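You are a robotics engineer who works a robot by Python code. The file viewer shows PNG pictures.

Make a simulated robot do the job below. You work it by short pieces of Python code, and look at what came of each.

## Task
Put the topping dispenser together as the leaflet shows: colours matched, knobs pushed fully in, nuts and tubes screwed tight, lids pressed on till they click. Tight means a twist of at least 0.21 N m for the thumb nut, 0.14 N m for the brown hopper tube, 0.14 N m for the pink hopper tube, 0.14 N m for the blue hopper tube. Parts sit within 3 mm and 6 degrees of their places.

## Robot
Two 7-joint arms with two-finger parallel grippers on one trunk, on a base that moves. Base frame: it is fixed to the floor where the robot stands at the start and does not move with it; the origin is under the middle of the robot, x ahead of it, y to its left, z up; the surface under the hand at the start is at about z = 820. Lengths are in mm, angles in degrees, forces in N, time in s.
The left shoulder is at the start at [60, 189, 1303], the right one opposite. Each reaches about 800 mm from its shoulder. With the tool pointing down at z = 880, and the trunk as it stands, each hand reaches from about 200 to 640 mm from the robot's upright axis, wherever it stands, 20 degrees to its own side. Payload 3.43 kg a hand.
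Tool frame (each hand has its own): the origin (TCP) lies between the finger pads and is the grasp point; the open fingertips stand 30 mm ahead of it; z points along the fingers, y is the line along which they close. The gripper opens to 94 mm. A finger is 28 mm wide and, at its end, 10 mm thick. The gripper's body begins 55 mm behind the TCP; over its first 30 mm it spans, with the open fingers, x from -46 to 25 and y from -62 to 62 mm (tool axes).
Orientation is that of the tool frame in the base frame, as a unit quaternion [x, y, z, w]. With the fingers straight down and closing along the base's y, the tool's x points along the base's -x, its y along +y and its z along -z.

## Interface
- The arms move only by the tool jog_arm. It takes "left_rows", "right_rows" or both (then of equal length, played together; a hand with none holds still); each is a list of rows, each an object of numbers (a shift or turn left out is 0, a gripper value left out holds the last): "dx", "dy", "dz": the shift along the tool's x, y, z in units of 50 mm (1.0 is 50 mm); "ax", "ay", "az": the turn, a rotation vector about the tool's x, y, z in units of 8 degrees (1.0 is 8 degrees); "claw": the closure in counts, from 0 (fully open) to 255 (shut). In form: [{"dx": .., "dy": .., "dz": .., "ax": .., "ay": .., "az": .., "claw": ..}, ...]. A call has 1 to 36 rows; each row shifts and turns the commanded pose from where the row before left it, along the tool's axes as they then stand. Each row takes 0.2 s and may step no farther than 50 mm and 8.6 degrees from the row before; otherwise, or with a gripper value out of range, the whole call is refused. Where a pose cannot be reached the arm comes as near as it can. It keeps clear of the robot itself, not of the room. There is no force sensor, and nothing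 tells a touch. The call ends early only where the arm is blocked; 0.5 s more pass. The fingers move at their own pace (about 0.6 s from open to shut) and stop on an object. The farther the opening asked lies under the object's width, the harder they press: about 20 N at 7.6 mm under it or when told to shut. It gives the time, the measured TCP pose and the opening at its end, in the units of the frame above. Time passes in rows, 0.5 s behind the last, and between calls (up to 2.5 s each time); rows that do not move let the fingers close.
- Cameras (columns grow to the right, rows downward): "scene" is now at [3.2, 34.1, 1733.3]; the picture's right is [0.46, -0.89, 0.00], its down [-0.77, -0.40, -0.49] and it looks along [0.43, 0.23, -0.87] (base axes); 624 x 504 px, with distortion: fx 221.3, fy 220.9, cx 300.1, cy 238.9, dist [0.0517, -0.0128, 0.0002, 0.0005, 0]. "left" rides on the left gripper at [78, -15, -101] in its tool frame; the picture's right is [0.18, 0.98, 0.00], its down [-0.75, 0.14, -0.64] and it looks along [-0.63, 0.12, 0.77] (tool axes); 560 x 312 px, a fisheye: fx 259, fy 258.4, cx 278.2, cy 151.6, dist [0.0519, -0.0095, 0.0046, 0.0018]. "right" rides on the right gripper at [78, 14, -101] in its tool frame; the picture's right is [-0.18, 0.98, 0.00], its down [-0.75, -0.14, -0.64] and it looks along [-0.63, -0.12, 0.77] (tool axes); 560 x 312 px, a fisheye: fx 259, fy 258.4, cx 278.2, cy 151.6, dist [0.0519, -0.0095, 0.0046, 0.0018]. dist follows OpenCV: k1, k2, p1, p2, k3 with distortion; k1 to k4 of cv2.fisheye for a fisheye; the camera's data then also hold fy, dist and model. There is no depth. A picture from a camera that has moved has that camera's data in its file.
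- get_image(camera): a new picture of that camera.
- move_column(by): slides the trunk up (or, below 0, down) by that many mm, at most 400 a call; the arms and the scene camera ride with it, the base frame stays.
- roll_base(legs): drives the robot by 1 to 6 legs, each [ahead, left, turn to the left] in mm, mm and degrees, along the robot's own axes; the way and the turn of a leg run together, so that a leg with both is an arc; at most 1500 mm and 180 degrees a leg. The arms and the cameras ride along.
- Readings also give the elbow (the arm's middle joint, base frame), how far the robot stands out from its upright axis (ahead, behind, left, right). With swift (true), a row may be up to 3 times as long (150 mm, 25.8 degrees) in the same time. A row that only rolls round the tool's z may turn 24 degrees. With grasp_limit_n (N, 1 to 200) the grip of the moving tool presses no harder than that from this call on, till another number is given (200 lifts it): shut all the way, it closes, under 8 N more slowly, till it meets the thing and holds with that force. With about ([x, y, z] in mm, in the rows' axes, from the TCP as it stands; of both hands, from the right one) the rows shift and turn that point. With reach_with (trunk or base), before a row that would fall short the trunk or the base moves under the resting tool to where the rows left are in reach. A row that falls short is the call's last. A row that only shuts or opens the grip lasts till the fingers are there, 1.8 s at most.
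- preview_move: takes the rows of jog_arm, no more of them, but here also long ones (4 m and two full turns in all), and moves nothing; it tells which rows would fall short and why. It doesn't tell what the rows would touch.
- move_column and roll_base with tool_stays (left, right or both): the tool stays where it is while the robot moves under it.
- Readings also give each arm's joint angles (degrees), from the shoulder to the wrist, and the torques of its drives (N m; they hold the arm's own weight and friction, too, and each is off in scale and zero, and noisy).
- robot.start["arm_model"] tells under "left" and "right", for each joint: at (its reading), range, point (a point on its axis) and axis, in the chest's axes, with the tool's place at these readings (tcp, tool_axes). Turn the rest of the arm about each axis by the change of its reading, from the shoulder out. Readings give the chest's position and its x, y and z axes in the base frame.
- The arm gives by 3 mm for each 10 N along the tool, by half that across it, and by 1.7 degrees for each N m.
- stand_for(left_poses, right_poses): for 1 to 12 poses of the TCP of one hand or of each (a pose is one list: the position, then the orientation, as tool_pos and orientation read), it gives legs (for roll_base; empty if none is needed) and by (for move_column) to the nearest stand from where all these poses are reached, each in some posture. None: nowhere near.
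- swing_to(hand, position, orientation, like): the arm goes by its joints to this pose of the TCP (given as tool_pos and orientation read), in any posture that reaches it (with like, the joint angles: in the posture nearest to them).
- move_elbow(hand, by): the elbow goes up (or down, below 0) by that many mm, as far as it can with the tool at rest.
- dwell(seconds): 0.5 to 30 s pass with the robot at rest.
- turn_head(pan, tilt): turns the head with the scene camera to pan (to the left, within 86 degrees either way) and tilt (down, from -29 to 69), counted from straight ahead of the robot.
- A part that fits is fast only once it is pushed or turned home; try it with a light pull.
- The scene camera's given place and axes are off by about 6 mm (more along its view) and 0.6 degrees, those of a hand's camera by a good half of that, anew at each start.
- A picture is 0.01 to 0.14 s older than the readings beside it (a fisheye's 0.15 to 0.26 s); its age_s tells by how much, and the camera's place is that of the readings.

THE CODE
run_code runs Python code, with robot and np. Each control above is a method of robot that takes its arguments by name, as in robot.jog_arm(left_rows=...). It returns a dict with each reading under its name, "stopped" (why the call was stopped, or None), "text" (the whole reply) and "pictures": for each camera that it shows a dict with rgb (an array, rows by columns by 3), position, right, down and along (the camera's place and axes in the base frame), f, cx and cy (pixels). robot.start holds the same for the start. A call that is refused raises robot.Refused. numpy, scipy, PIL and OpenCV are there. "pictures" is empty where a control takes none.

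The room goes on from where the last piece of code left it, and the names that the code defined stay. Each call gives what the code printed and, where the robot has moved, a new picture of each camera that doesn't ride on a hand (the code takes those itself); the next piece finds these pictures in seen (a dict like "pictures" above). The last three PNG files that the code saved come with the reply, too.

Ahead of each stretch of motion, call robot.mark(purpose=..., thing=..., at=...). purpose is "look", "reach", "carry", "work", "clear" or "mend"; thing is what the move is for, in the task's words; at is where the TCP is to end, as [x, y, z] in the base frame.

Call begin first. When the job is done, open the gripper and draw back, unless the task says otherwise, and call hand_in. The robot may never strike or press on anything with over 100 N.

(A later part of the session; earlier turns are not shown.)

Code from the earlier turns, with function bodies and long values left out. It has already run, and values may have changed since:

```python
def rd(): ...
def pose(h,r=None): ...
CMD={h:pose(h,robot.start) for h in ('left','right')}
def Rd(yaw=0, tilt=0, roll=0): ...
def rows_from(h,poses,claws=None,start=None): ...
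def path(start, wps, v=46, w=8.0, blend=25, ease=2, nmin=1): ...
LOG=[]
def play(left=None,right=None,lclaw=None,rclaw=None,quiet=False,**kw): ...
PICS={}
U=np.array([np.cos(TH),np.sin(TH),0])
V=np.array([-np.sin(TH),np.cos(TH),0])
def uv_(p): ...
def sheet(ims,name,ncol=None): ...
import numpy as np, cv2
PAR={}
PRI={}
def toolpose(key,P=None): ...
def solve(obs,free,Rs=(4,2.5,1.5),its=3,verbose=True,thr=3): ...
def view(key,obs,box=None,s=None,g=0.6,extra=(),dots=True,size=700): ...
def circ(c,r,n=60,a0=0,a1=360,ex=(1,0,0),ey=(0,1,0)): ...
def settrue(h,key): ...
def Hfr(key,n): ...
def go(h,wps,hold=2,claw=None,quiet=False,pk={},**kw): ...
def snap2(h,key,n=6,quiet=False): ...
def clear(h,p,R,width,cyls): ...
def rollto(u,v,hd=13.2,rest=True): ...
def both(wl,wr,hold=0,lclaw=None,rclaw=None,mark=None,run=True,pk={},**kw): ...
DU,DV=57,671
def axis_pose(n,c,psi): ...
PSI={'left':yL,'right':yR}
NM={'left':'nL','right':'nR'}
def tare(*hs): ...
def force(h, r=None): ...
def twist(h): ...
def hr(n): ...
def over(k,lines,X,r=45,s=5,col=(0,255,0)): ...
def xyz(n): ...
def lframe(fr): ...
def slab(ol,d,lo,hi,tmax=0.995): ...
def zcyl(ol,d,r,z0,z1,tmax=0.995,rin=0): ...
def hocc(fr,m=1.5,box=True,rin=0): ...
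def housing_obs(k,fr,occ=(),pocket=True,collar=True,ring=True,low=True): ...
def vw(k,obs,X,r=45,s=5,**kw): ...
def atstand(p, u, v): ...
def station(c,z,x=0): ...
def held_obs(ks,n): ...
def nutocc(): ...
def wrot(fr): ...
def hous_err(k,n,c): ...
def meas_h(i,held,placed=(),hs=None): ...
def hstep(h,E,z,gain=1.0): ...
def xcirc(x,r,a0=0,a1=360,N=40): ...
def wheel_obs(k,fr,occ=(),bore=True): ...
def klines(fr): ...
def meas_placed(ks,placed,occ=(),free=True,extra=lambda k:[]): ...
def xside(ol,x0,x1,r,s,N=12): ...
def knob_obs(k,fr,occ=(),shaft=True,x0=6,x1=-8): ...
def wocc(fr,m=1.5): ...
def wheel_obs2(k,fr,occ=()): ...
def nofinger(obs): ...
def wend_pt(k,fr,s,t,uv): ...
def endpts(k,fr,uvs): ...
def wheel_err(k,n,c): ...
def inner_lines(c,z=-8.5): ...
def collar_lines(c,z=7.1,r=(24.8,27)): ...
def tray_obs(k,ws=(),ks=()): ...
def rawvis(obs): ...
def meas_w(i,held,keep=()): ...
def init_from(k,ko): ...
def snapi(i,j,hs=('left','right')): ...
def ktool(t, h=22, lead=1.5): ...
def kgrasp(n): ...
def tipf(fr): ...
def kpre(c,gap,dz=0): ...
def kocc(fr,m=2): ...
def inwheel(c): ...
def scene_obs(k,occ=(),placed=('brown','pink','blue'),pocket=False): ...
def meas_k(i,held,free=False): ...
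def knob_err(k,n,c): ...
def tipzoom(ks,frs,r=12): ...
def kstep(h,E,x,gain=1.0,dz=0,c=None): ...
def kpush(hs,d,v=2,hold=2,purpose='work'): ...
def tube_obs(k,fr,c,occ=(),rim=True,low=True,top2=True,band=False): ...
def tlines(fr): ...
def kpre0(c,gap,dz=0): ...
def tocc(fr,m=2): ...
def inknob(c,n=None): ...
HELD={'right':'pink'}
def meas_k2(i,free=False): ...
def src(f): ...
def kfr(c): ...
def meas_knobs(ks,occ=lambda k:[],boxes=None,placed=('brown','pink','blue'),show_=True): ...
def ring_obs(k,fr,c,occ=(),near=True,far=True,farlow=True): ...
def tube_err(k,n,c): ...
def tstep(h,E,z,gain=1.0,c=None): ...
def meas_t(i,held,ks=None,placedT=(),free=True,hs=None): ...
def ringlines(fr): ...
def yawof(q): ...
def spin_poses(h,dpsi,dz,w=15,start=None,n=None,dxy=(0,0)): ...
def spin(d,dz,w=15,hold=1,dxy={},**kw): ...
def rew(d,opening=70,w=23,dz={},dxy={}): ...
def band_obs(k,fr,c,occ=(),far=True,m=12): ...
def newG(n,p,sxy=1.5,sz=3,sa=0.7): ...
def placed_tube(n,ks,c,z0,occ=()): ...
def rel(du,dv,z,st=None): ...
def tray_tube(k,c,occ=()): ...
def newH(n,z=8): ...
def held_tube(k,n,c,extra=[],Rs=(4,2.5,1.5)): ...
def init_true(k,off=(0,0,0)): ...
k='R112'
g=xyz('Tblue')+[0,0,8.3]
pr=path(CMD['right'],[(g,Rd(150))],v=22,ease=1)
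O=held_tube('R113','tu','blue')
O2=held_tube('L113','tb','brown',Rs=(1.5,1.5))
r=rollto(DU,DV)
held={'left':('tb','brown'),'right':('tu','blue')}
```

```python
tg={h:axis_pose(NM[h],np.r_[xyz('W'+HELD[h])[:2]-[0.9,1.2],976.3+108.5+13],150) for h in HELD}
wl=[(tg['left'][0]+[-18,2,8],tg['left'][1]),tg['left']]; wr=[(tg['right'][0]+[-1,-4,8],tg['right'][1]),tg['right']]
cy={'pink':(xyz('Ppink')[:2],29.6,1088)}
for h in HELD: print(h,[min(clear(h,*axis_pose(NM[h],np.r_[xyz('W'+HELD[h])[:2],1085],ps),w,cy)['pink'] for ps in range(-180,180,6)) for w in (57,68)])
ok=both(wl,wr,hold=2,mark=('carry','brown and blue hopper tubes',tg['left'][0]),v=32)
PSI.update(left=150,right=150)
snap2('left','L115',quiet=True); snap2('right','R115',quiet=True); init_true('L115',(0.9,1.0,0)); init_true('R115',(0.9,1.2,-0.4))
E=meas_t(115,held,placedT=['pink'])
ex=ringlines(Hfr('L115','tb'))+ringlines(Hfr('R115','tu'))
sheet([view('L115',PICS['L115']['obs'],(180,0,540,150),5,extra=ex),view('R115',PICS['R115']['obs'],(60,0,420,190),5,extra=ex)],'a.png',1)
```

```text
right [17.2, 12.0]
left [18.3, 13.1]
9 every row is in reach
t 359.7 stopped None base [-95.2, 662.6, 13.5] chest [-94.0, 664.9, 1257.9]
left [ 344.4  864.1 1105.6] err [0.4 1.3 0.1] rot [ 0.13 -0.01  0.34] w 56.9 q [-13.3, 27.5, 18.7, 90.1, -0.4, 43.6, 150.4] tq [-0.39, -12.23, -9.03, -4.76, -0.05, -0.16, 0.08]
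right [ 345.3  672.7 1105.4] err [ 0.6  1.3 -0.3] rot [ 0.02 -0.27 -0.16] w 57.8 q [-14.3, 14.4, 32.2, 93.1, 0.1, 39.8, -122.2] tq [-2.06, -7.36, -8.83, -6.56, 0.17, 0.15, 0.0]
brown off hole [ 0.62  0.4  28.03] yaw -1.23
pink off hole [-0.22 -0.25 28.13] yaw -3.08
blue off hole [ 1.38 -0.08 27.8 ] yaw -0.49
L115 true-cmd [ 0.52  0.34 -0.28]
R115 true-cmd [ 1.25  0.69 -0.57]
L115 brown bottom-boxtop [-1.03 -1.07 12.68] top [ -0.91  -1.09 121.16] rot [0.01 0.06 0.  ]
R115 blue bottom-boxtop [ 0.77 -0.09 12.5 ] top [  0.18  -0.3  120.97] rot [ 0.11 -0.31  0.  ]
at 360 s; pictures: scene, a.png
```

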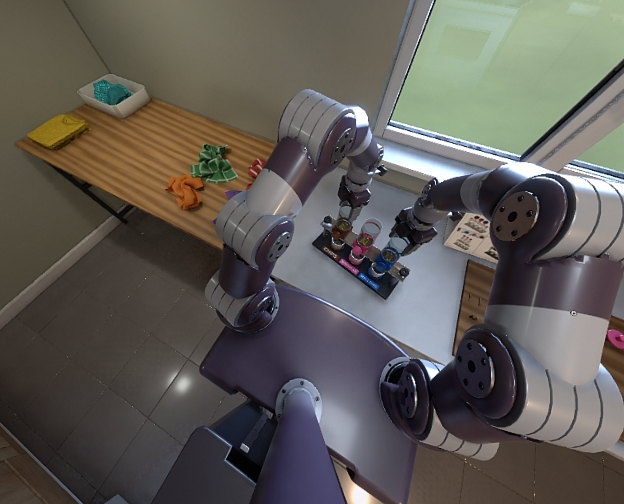

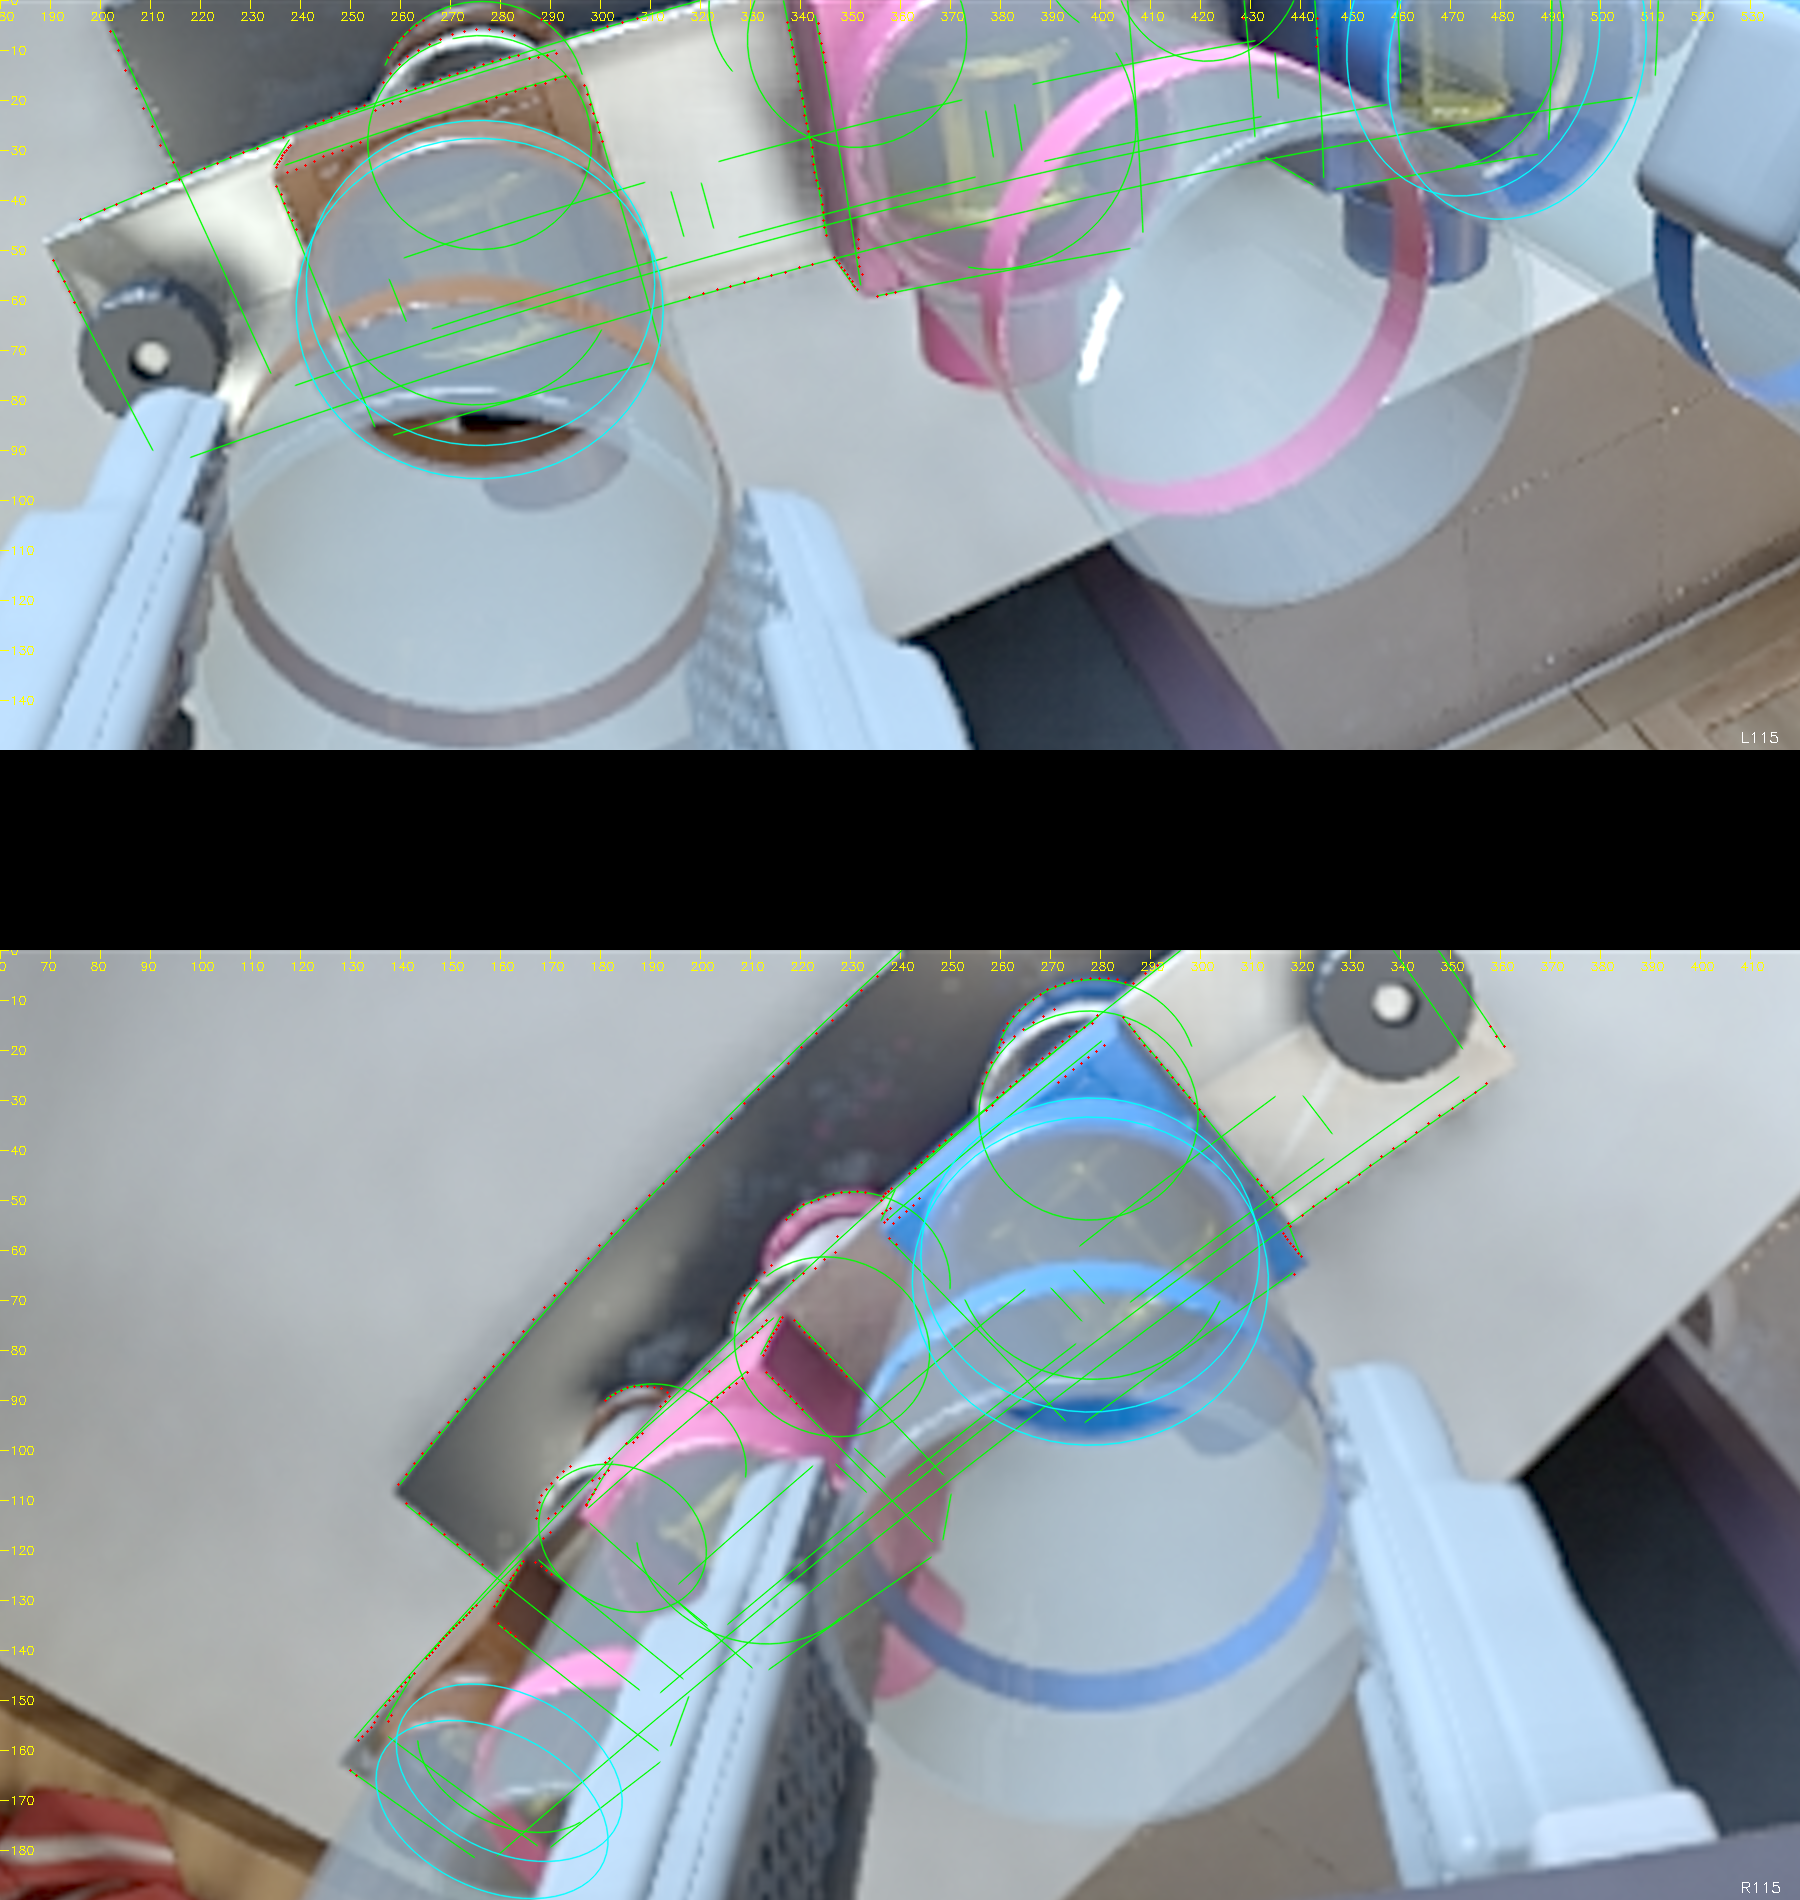

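```python
tare()
t={h:tstep(h,E,5.2) for h in HELD}; m={h:tstep(h,E,10) for h in HELD}
a={h:[m[h]]+path(m[h],[t[h]],v=2.5,ease=0) for h in HELD}
for h in a: a[h]+=[a[h][-1]]*2
robot.mark(purpose='carry',thing='brown and blue hopper tubes',at=[float(x) for x in t['left'][0]])
r=play(**a); force('left'); force('right')
snapi(116,115)
E=meas_t(116,held,placedT=['pink'])
ex=ringlines(Hfr('L116','tb'))+ringlines(Hfr('R116','tu'))
sheet([view('L116',[],(220,0,330,110),8,extra=ex),view('R116',[],(220,0,330,110),8,extra=ex)],'a.png',2)
P={h:spin_poses(h,-288,-3.0,n=17) for h in HELD}
print(robot.preview_move(left_rows=rows_from('left',P['left']),right_rows=rows_from('right',P['right']))['text'])
```

```text
t 360.7 stopped None base [-95.2, 662.6, 13.5] chest [-95.0, 664.7, 1258.1]
left [ 344.6  864.3 1101.2] err [-0.4  0.4  3.2] rot [-0.   -0.02  0.34] w 56.9 q [-13.1, 28.3, 19.0, 89.8, -0.2, 42.9, 150.1] tq [0.36, -9.5, -7.62, -3.71, -0.16, 0.11, 0.07]
right [ 344.2  672.2 1101.1] err [-0.3  0.5  2.7] rot [ 0.17 -0.   -0.27] w 57.8 q [-14.2, 15.5, 32.3, 92.4, 0.5, 39.9, -122.6] tq [-1.1, -5.11, -6.68, -5.09, 0.19, 0.0, -0.07]
left F [-0.4  1.4 -4.2] M [-0.09  0.15  0.  ] tq7 0.07 q7 150.1
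right F [ 0.6 -1.1 -6.8] M [0.27 0.01 0.04] tq7 -0.07 q7 -122.6
brown off hole [ 1.31  1.3  28.04] yaw -1.21
pink off hole [ 0.2   0.12 28.07] yaw -3.23
blue off hole [ 1.85  0.83 27.85] yaw -0.41
L116 true-cmd [0.3  0.81 1.61]
R116 true-cmd [1.67 1.01 2.48]
L116 brown bottom-boxtop [-0.71 -0.59  7.09] top [ -0.89  -0.46 115.56] rot [-0.07 -0.09  0.  ]
R116 blue bottom-boxtop [-0.67 -0.37  8.21] top [ -0.09  -0.54 116.69] rot [0.09 0.31 0.  ]
every row is in reach
at 361 s; pictures: scene, a.png
```

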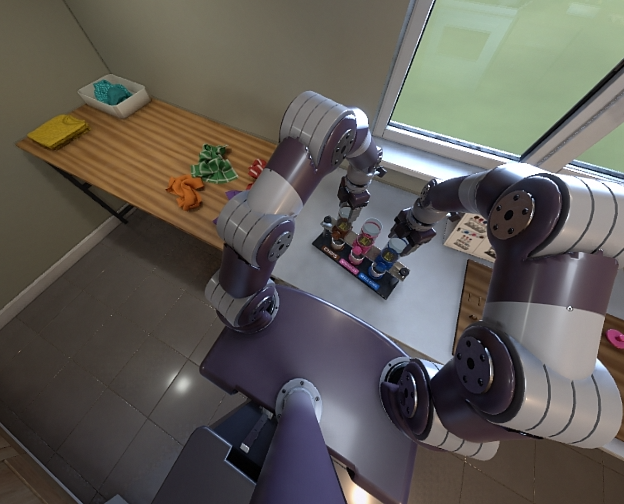

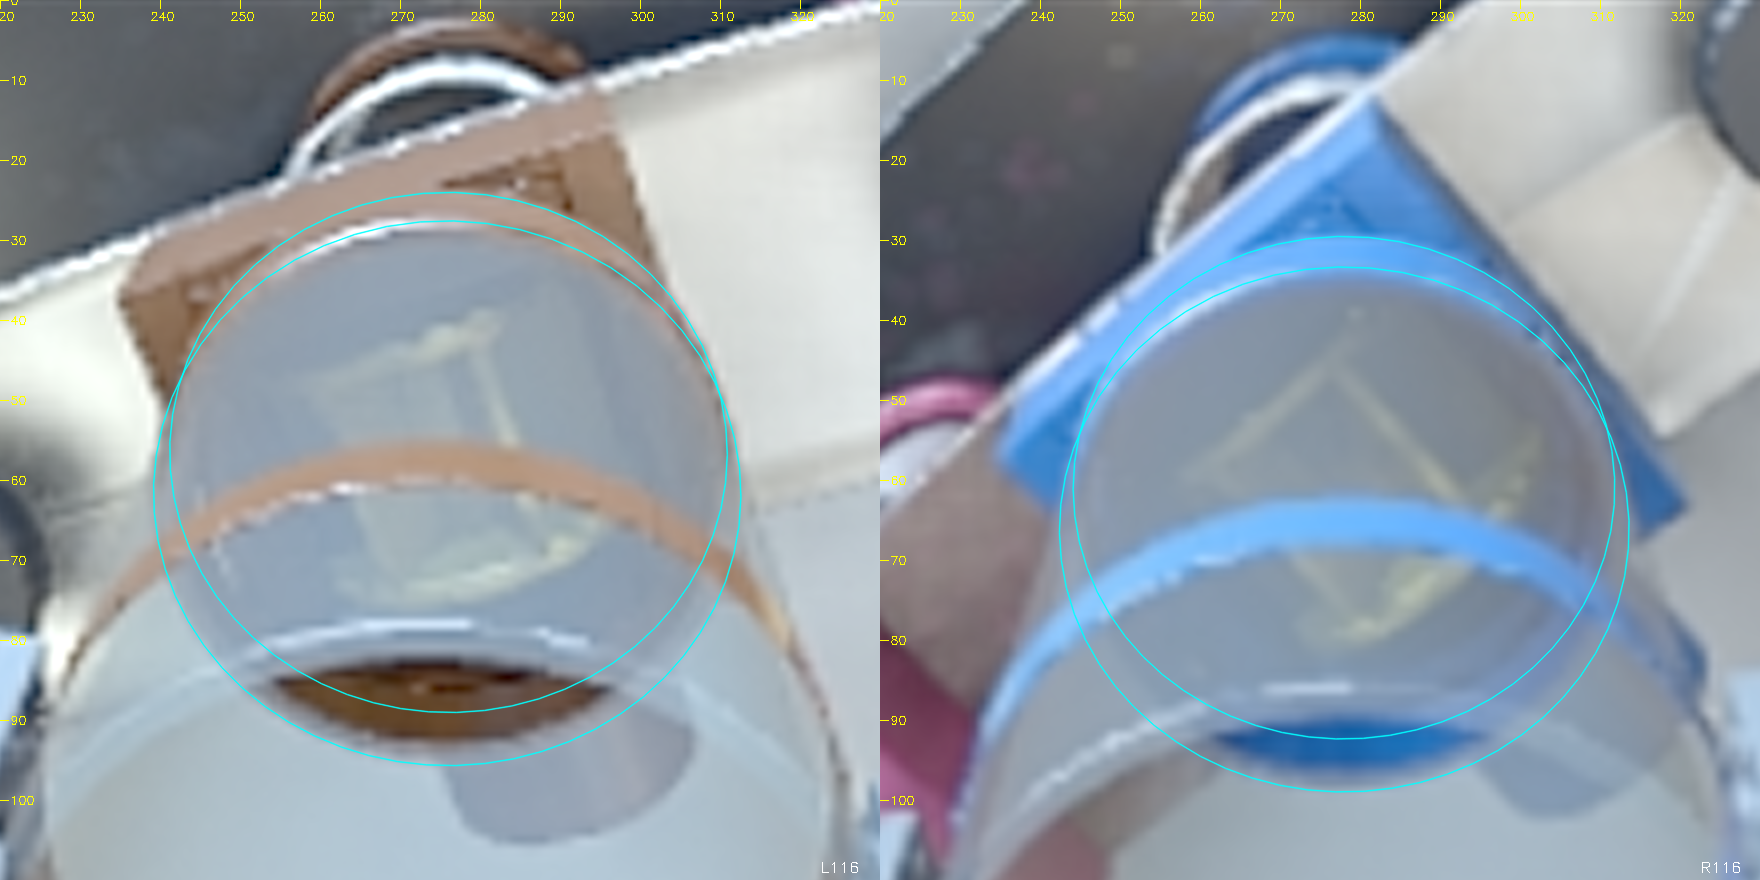

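```python
robot.mark(purpose='work',thing='brown and blue hopper tubes',at=[float(x) for x in CMD['left'][0]-[0,0,2.4]])
r=spin({'left':-288,'right':-288},{'left':-2.5,'right':-2.3},w=18,grasp_limit_n=8)
print(r['stopped'])
snapi(117,116)
E=meas_t(117,held,placedT=['pink'])
ex=ringlines(Hfr('L117','tb'))+ringlines(Hfr('R117','tu'))
sheet([view('L117',[],(60,0,420,160),5,extra=ex),view('R117',[],(180,0,540,160),5,extra=ex)],'a.png',1)
```

```text
left psi -138 z 1096.7 err [-0.9 -0.3  1.2] rot [-0.29 -0.14  0.09] w 57.5 twist 0.01 left F [ 1.   2.4 -3.4] M [-0.11  0.08 -0.02] tq7 0.05 q7 -138.3
right psi -138 z 1096.7 err [-0.4 -0.5  0.6] rot [ 0.09 -0.14 -0.06] w 58.0 twist -0.06 right F [-0.7 -0.1 -1.7] M [0.2  0.06 0.02] tq7 -0.05 q7 165.6
None
brown off hole [ 0.28  0.86 28.01] yaw -1.95
pink off hole [-0.17 -0.54 27.95] yaw -1.1
blue off hole [ 1.57  0.09 27.77] yaw -1.57
L117 true-cmd [-1.86 -0.15  1.87]
R117 true-cmd [ 0.32  1.44 -0.32]
L117 brown bottom-boxtop [-1.7  -1.42  4.87] top [ -2.07  -1.1  113.35] rot [-0.17 -0.19  0.  ]
R117 blue bottom-boxtop [-1.47  0.77  3.19] top [ -1.21   0.55 111.67] rot [0.11 0.14 0.  ]
at 364 s; pictures: scene, a.png
```

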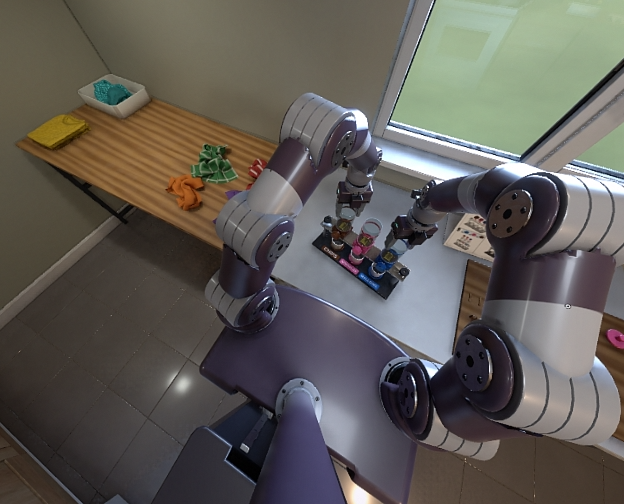

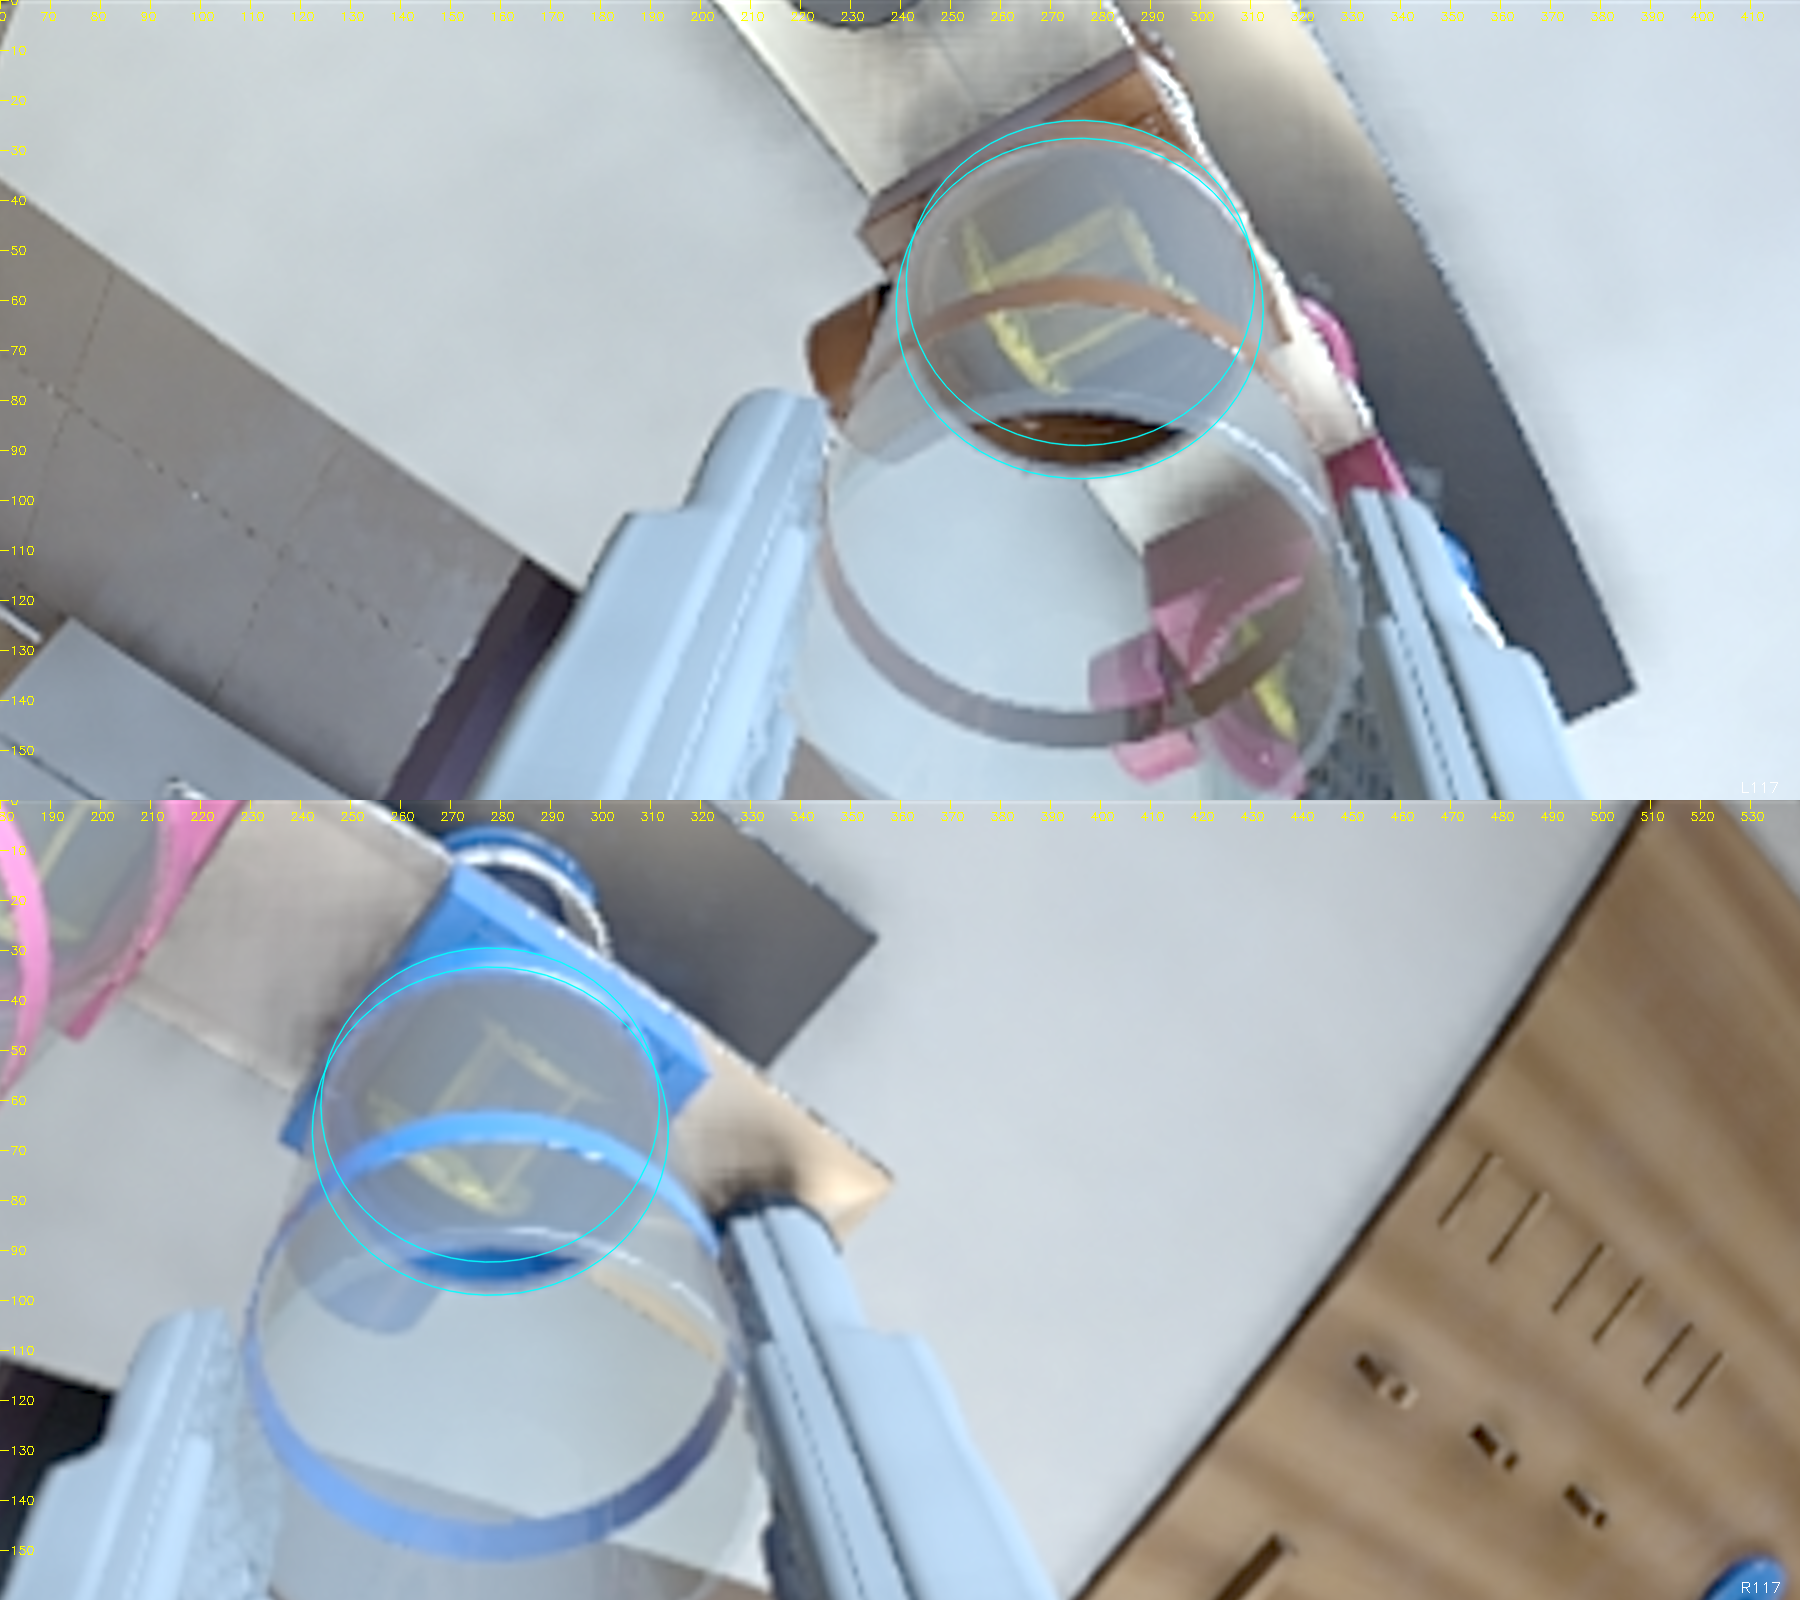

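```python
robot.mark(purpose='work',thing='brown and blue hopper tubes',at=[float(x) for x in CMD['left'][0]-[0,0,2]])
r=rew({'left':288,'right':288},opening=68,dz={'left':0.8,'right':0.3})
print(r['stopped'])
r=spin({'left':-205,'right':-205},{'left':-2.9,'right':-2.9},w=18,hold=0)
print(r['stopped'])
```

```text
t 369.2 stopped None base [-95.2, 662.6, 13.5] chest [-94.0, 664.6, 1257.9]
left [ 345.5  864.1 1096.5] err [0.5 0.2 0.2] rot [ 0.06  0.2  -0.02] w 58.7 q [-13.3, 27.1, 22.0, 87.8, -0.4, 43.1, 150.2] tq [0.32, -10.82, -8.07, -3.97, -0.1, 0.02, 0.08]
right [ 345.5  673.4 1095.8] err [ 1.   1.7 -0.6] rot [0.06 0.03 0.09] w 58.4 q [-14.3, 16.4, 31.3, 93.5, 0.6, 38.9, -122.9] tq [-1.77, -7.16, -8.28, -6.38, 0.22, 0.21, -0.03]
None
left psi -55 z 1095.1 err [ 0.6 -0.1  1.7] rot [-0.53  0.26 -0.28] w 58.7 twist -0.02 left F [ 1.5  0.8 -2.2] M [ 0.02 -0.01  0.01] tq7 0.09 q7 -56.2
right psi -55 z 1094.1 err [-0.7  0.6  0.6] rot [ 0.18  0.01 -0.18] w 58.4 twist 0.01 right F [-0.6 -1.6 -1.5] M [ 0.17  0.01 -0.04] tq7 0.02 q7 83.1
None
at 372 s; pictures: scene
```

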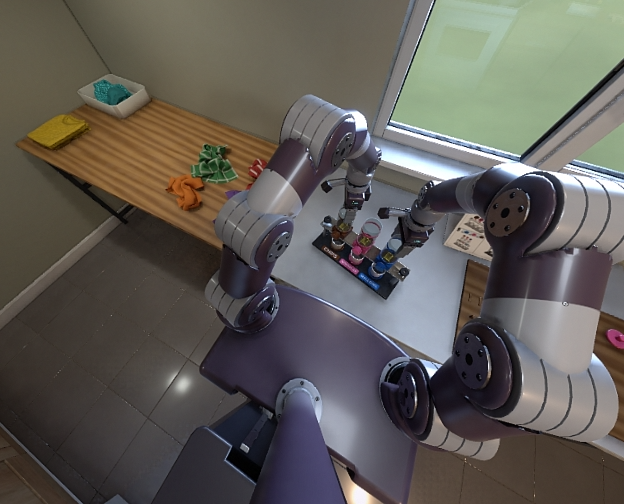

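```python
hs=['left','right']
for d in (30,14,12,12,12):
    if not hs: break
    r=spin({h:-d for h in hs},{h:-d/120 for h in hs},w=15,hold=0)
    hs=[h for h in hs if twist(h)<0.25]
print(hs)
```

```text
left psi -85 z 1094.6 err [ 0.1 -0.7  1.4] rot [-0.17  0.2   0.11] w 58.7 twist 0.04 left F [ 2.9  1.4 -2.5] M [-0.04  0.03 -0.06] tq7 0.02 q7 -85.4
right psi -85 z 1093.9 err [-0.7  1.1  0.6] rot [ 0.05 -0.23 -0.22] w 58.4 twist 0.09 right F [-2.3 -0.2 -1.9] M [ 0.21 -0.15 -0.12] tq7 0.1 q7 113.2
left psi -99 z 1094.6 err [ 0.6 -0.8  1.6] rot [0.01 0.52 0.4 ] w 58.7 twist 0.23 left F [ 1.6  1.3 -3.1] M [-0.26 -0.06 -0.21] tq7 -0.16 q7 -98.9
right psi -99 z 1094.0 err [-0.1  2.3  0.8] rot [-0.12 -0.06  0.08] w 58.4 twist 0.22 right F [-2.1  0.5 -3. ] M [ 0.05 -0.29 -0.22] tq7 0.23 q7 126.9
left psi -111 z 1094.7 err [ 0.3 -1.2  1.8] rot [0.04 0.09 0.22] w 58.7 twist 0.29 left F [ 0.2  1.6 -3.3] M [-0.19 -0.06 -0.28] tq7 -0.22 q7 -110.9
right psi -111 z 1093.6 err [-0.1  2.2  0.5] rot [ 0.01 -0.22  0.22] w 57.7 twist 0.19 right F [-2.1  0.3 -2. ] M [ 0.08 -0.17 -0.2 ] tq7 0.2 q7 138.8
right psi -123 z 1093.6 err [-0.4  2.3  0.6] rot [ 0.01 -0.47  0.49] w 58.2 twist 0.38 right F [-3.7 -0.8 -1.8] M [ 0.29 -0.2  -0.41] tq7 0.39 q7 150.7
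[]
at 376 s; pictures: scene
```

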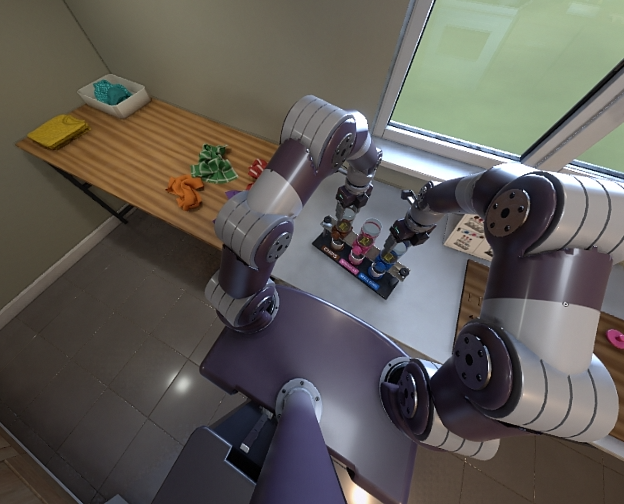

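```python
print('left now',twist('left'))
r_=robot.get_image(camera='scene'); print([k for k in r_], r_.get('left_joint torques'), r_.get('right_joint torques'))
for c in ('brown','blue','pink'): PAR['W'+c+'.yaw']=-4.2; 
for c in ('brown','blue','pink'):
    s_=station(c,0); PAR['W'+c+'.x']=s_[0]; PAR['W'+c+'.y']=s_[1]
print({k:PRI[k] for k in PRI if k.startswith('Wblue')})
for c in ('brown','blue','pink'): PRI['W'+c+'.yaw']=(-3,3)
snap2('left','L118',quiet=True); snap2('right','R118',quiet=True); init_true('L118',(0.5,-0.3,1.5)); init_true('R118',(0.5,2.0,0.5))
E=meas_t(118,held,placedT=['pink'])
ex=ringlines(Hfr('L118','tb'))+ringlines(Hfr('R118','tu'))
sheet([view('L118',PICS['L118']['obs'],(120,0,480,170),5,extra=ex),view('R118',PICS['R118']['obs'],(100,0,460,170),5,extra=ex)],'a.png',1)
```

```text
left now 0.195
['stopped', 'text', 'taken', 'pictures'] None None
{'Wblue.x': (344.30516086857136, 1.5), 'Wblue.y': (672.9726821104748, 1.5), 'Wblue.z': (976.3, 0.3), 'Wblue.yaw': (-0.35182901280993184, 1.5), 'Wblue.a': (0.0, 0.1), 'Wblue.b': (0.0, 0.1)}
brown off hole [ 0.88 -1.95 27.89] yaw -3.24
pink off hole [ 0.   -0.02 27.9 ] yaw -2.65
blue off hole [-0.25  0.38 27.85] yaw -4.24
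L118 true-cmd [ 0.92 -1.27  0.73]
R118 true-cmd [0.09 2.66 0.35]
L118 brown bottom-boxtop [-0.01  0.81  1.29] top [ -0.     0.75 109.76] rot [0.03 0.   0.  ]
R118 blue bottom-boxtop [0.57 1.57 0.6 ] top [  0.28   1.54 109.08] rot [ 0.02 -0.15  0.  ]
at 376 s; pictures: a.png
```

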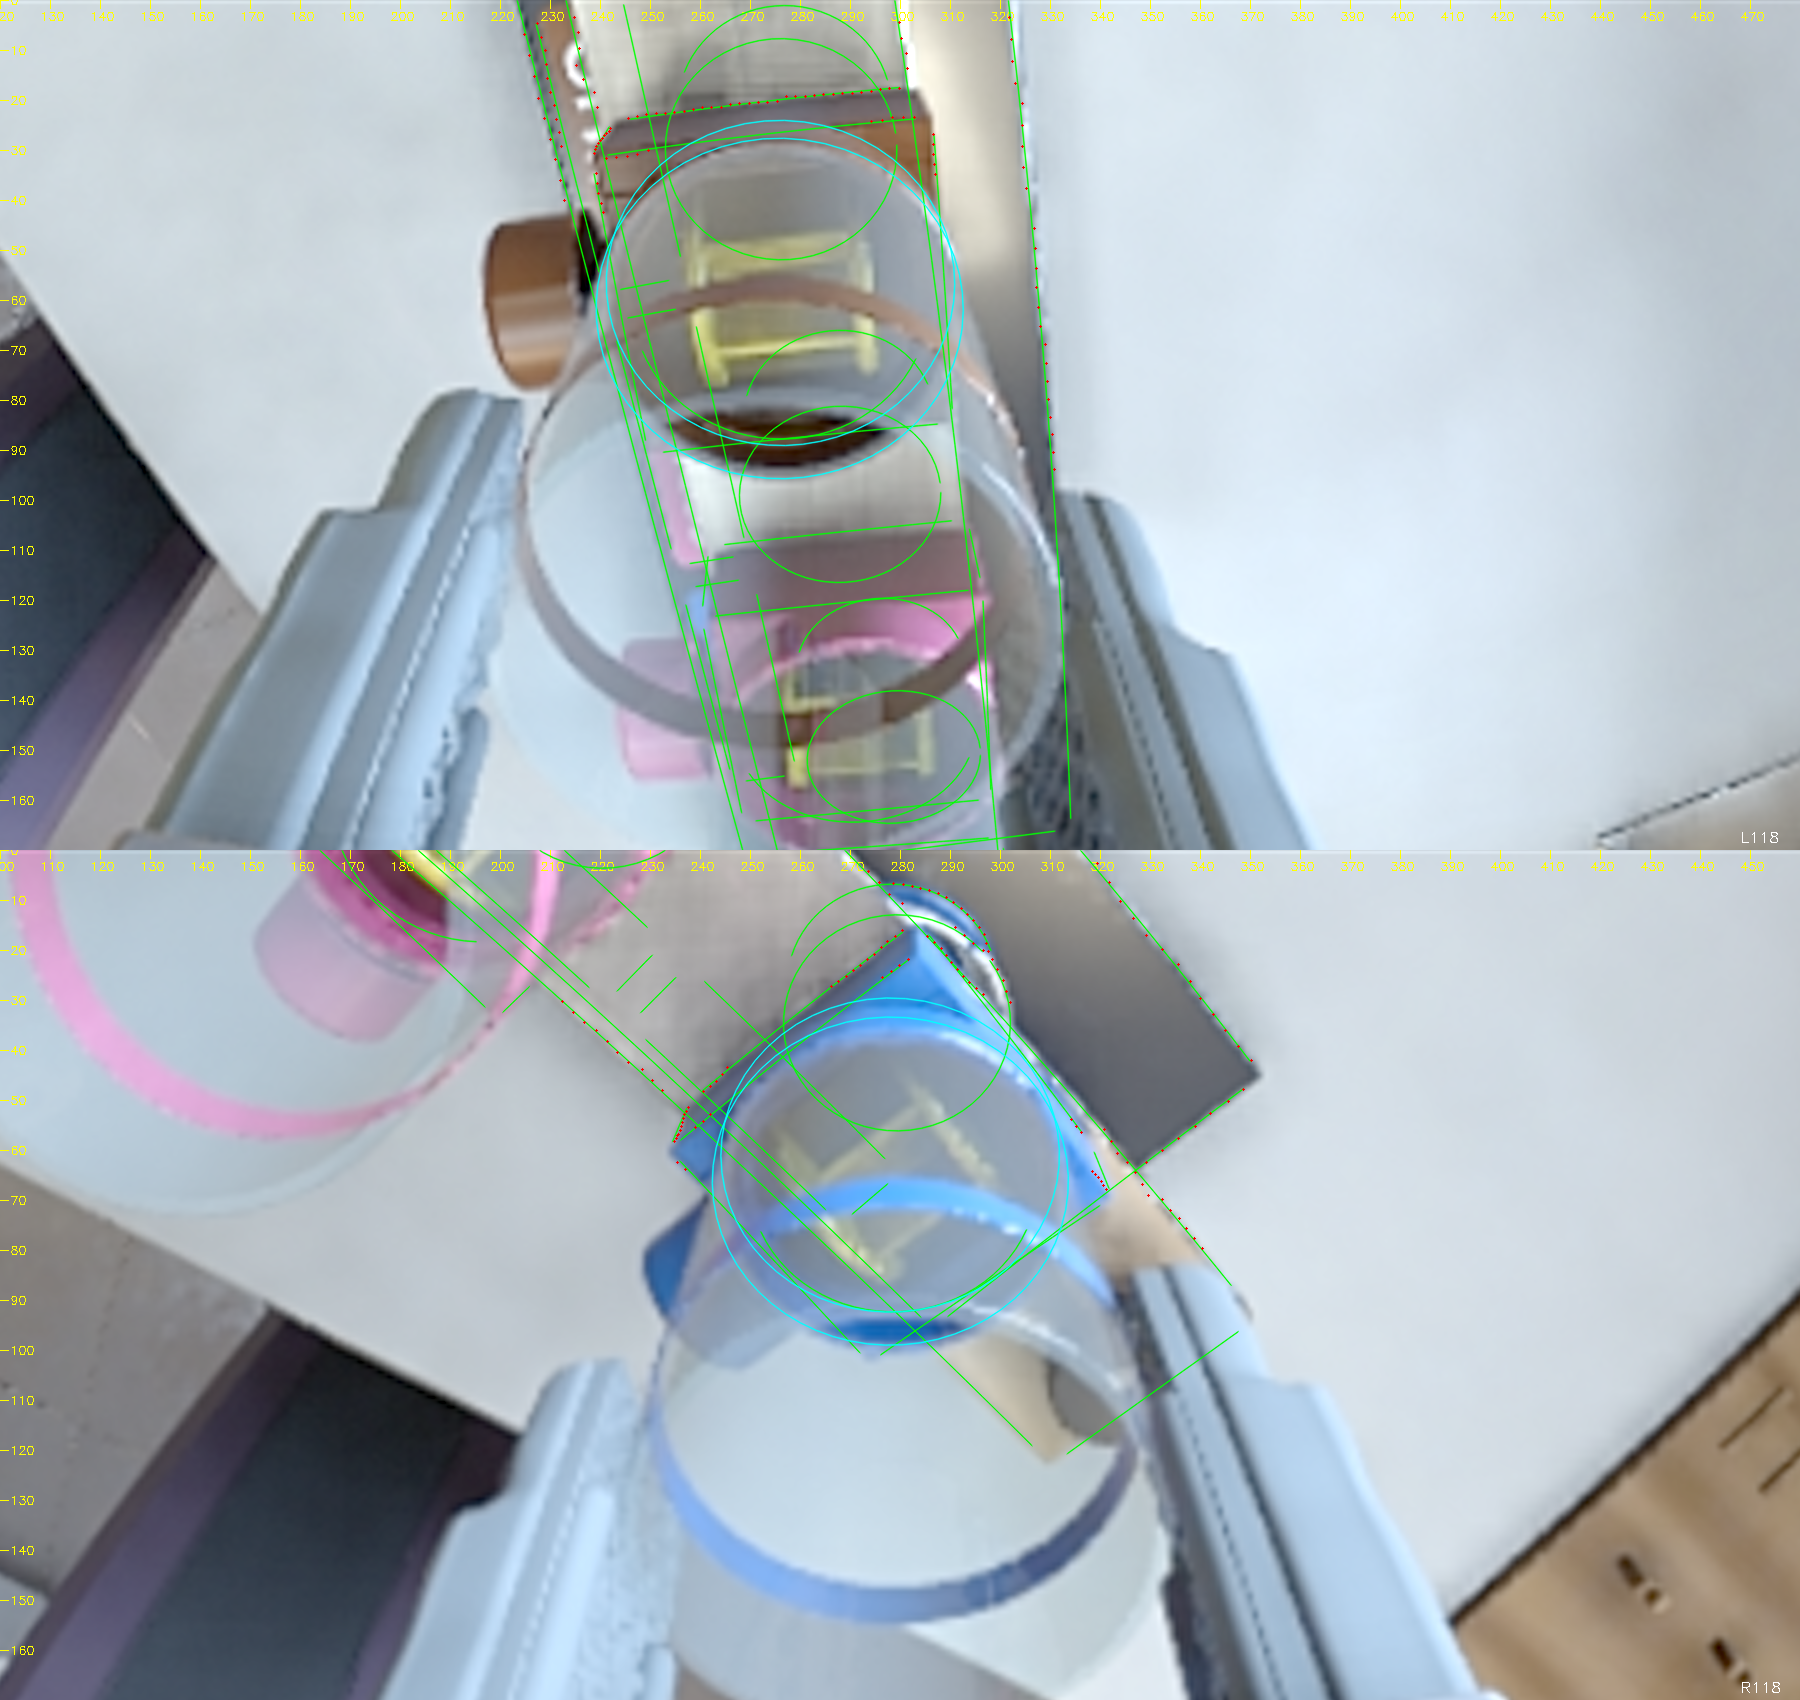

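```python
r=spin({'left':-8},{'left':0},w=8,hold=0,grasp_limit_n=10.5)
print('right',twist('right'))
```

```text
left psi -119 z 1095.3 err [-1.5 -0.7  2.4] rot [-0.03  0.19  0.18] w 57.0 twist 0.23 left F [ 1.5  0.9 -4.8] M [-0.11  0.11 -0.23] tq7 -0.16 q7 -118.7
right 0.21
at 377 s; pictures: scene
```

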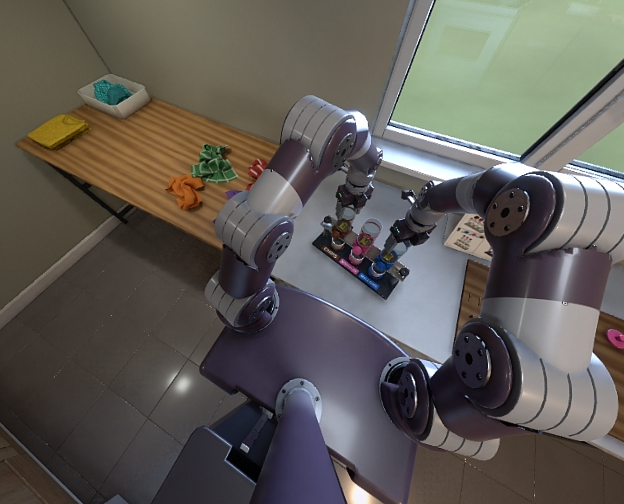

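```python
P={h:[CMD[h]]*2+spin_poses(h,-7,0,n=2) for h in ('left','right')}
for h in P: PSI[h]-=7
r=play(**P,grasp_limit_n=10.5)
print(twist('left'),twist('right')); force('left'); force('right')
```

```text
t 378.0 stopped None base [-95.3, 662.6, 13.5] chest [-94.8, 664.3, 1257.9]
left [ 343.6  862.5 1095.3] err [-1.5 -0.6  2.4] rot [0.12 0.14 1.18] w 57.5 q [-13.2, 27.1, 23.1, 86.6, 0.0, 43.5, -125.0] tq [-0.29, -9.83, -8.5, -4.94, -0.52, -0.56, -0.54]
right [ 345.5  673.4 1093. ] err [0.6 1.  0. ] rot [ 0.09 -0.15  0.57] w 58.7 q [-14.4, 17.3, 30.9, 93.2, 0.3, 38.9, 156.9] tq [-2.28, -6.99, -8.72, -6.25, 0.8, 0.42, 0.34]
0.605 0.33
left F [ 3.   1.1 -4.5] M [-0.13  0.17 -0.6 ] tq7 -0.54 q7 -125.0
right F [-1.8  1.4  0.4] M [ 0.06  0.1  -0.35] tq7 0.34 q7 156.9
at 378 s; pictures: scene
```

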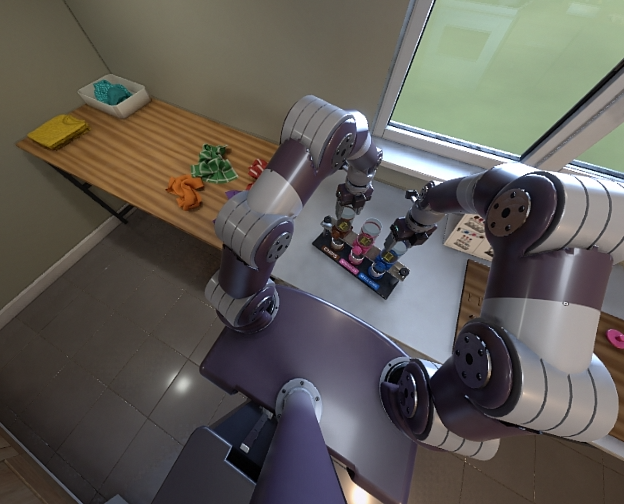

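```python
ev=[(np.dot(l['right_elbow'][:2],V[:2]),np.dot(l['robot x, y, heading'][:2],V[:2]),l['time'],l['stands out']) for l in LOG if 'right_elbow' in l]
print(sorted(ev)[:4]); print(uv_(np.array(rd()['right_elbow'])),rd()['stands out'])
print({k:round(v,1) for k,v in PAR.items() if k[0]=='L' and not k[1].isdigit()})
LID={'blue':(500.4,-6.2),'brown':(613.2,28.7),'pink':(664.5,-58.2)}
for c in LID: print(c,uv_(np.array(LID[c])))
s=seen['scene'] if 'scene' in seen else None
sheet([over(k,[circ([*LID[c],842],29.6),circ([*LID[c],856],9.6),circ([*LID[c],830],27)],[*LID[c],842],r=r_,s=450/(2*r_)) for k,c,r_ in (('L110','blue',35),('R110','blue',30),('R110','brown',30),('R95','blue',45),('R97','blue',45),('L51','brown',45),('L48','brown',45),('R48','blue',45))],'a.png',4)
```

```text
[(np.float64(-331.1366949353678), np.float64(-77.91250896908156), 181.4, [457.0, 242.0, 280.0, 347.0]), (np.float64(-331.1366949353678), np.float64(-77.81515107879423), 183.7, [457.0, 242.0, 280.0, 347.0]), (np.float64(-331.1366949353678), np.float64(-77.81515107879423), 184.8, [457.0, 242.0, 280.0, 347.0]), (np.float64(-232.85612412363034), np.float64(-77.81515107879423), 190.4, [525.0, 242.0, 267.0, 263.0])]
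[300. 525.] [548.0, 237.0, 267.0, 269.0]
{}
blue [ 486. -120.]
brown [ 604. -112.]
pink [ 634. -208.]
at 378 s; pictures: a.png
```

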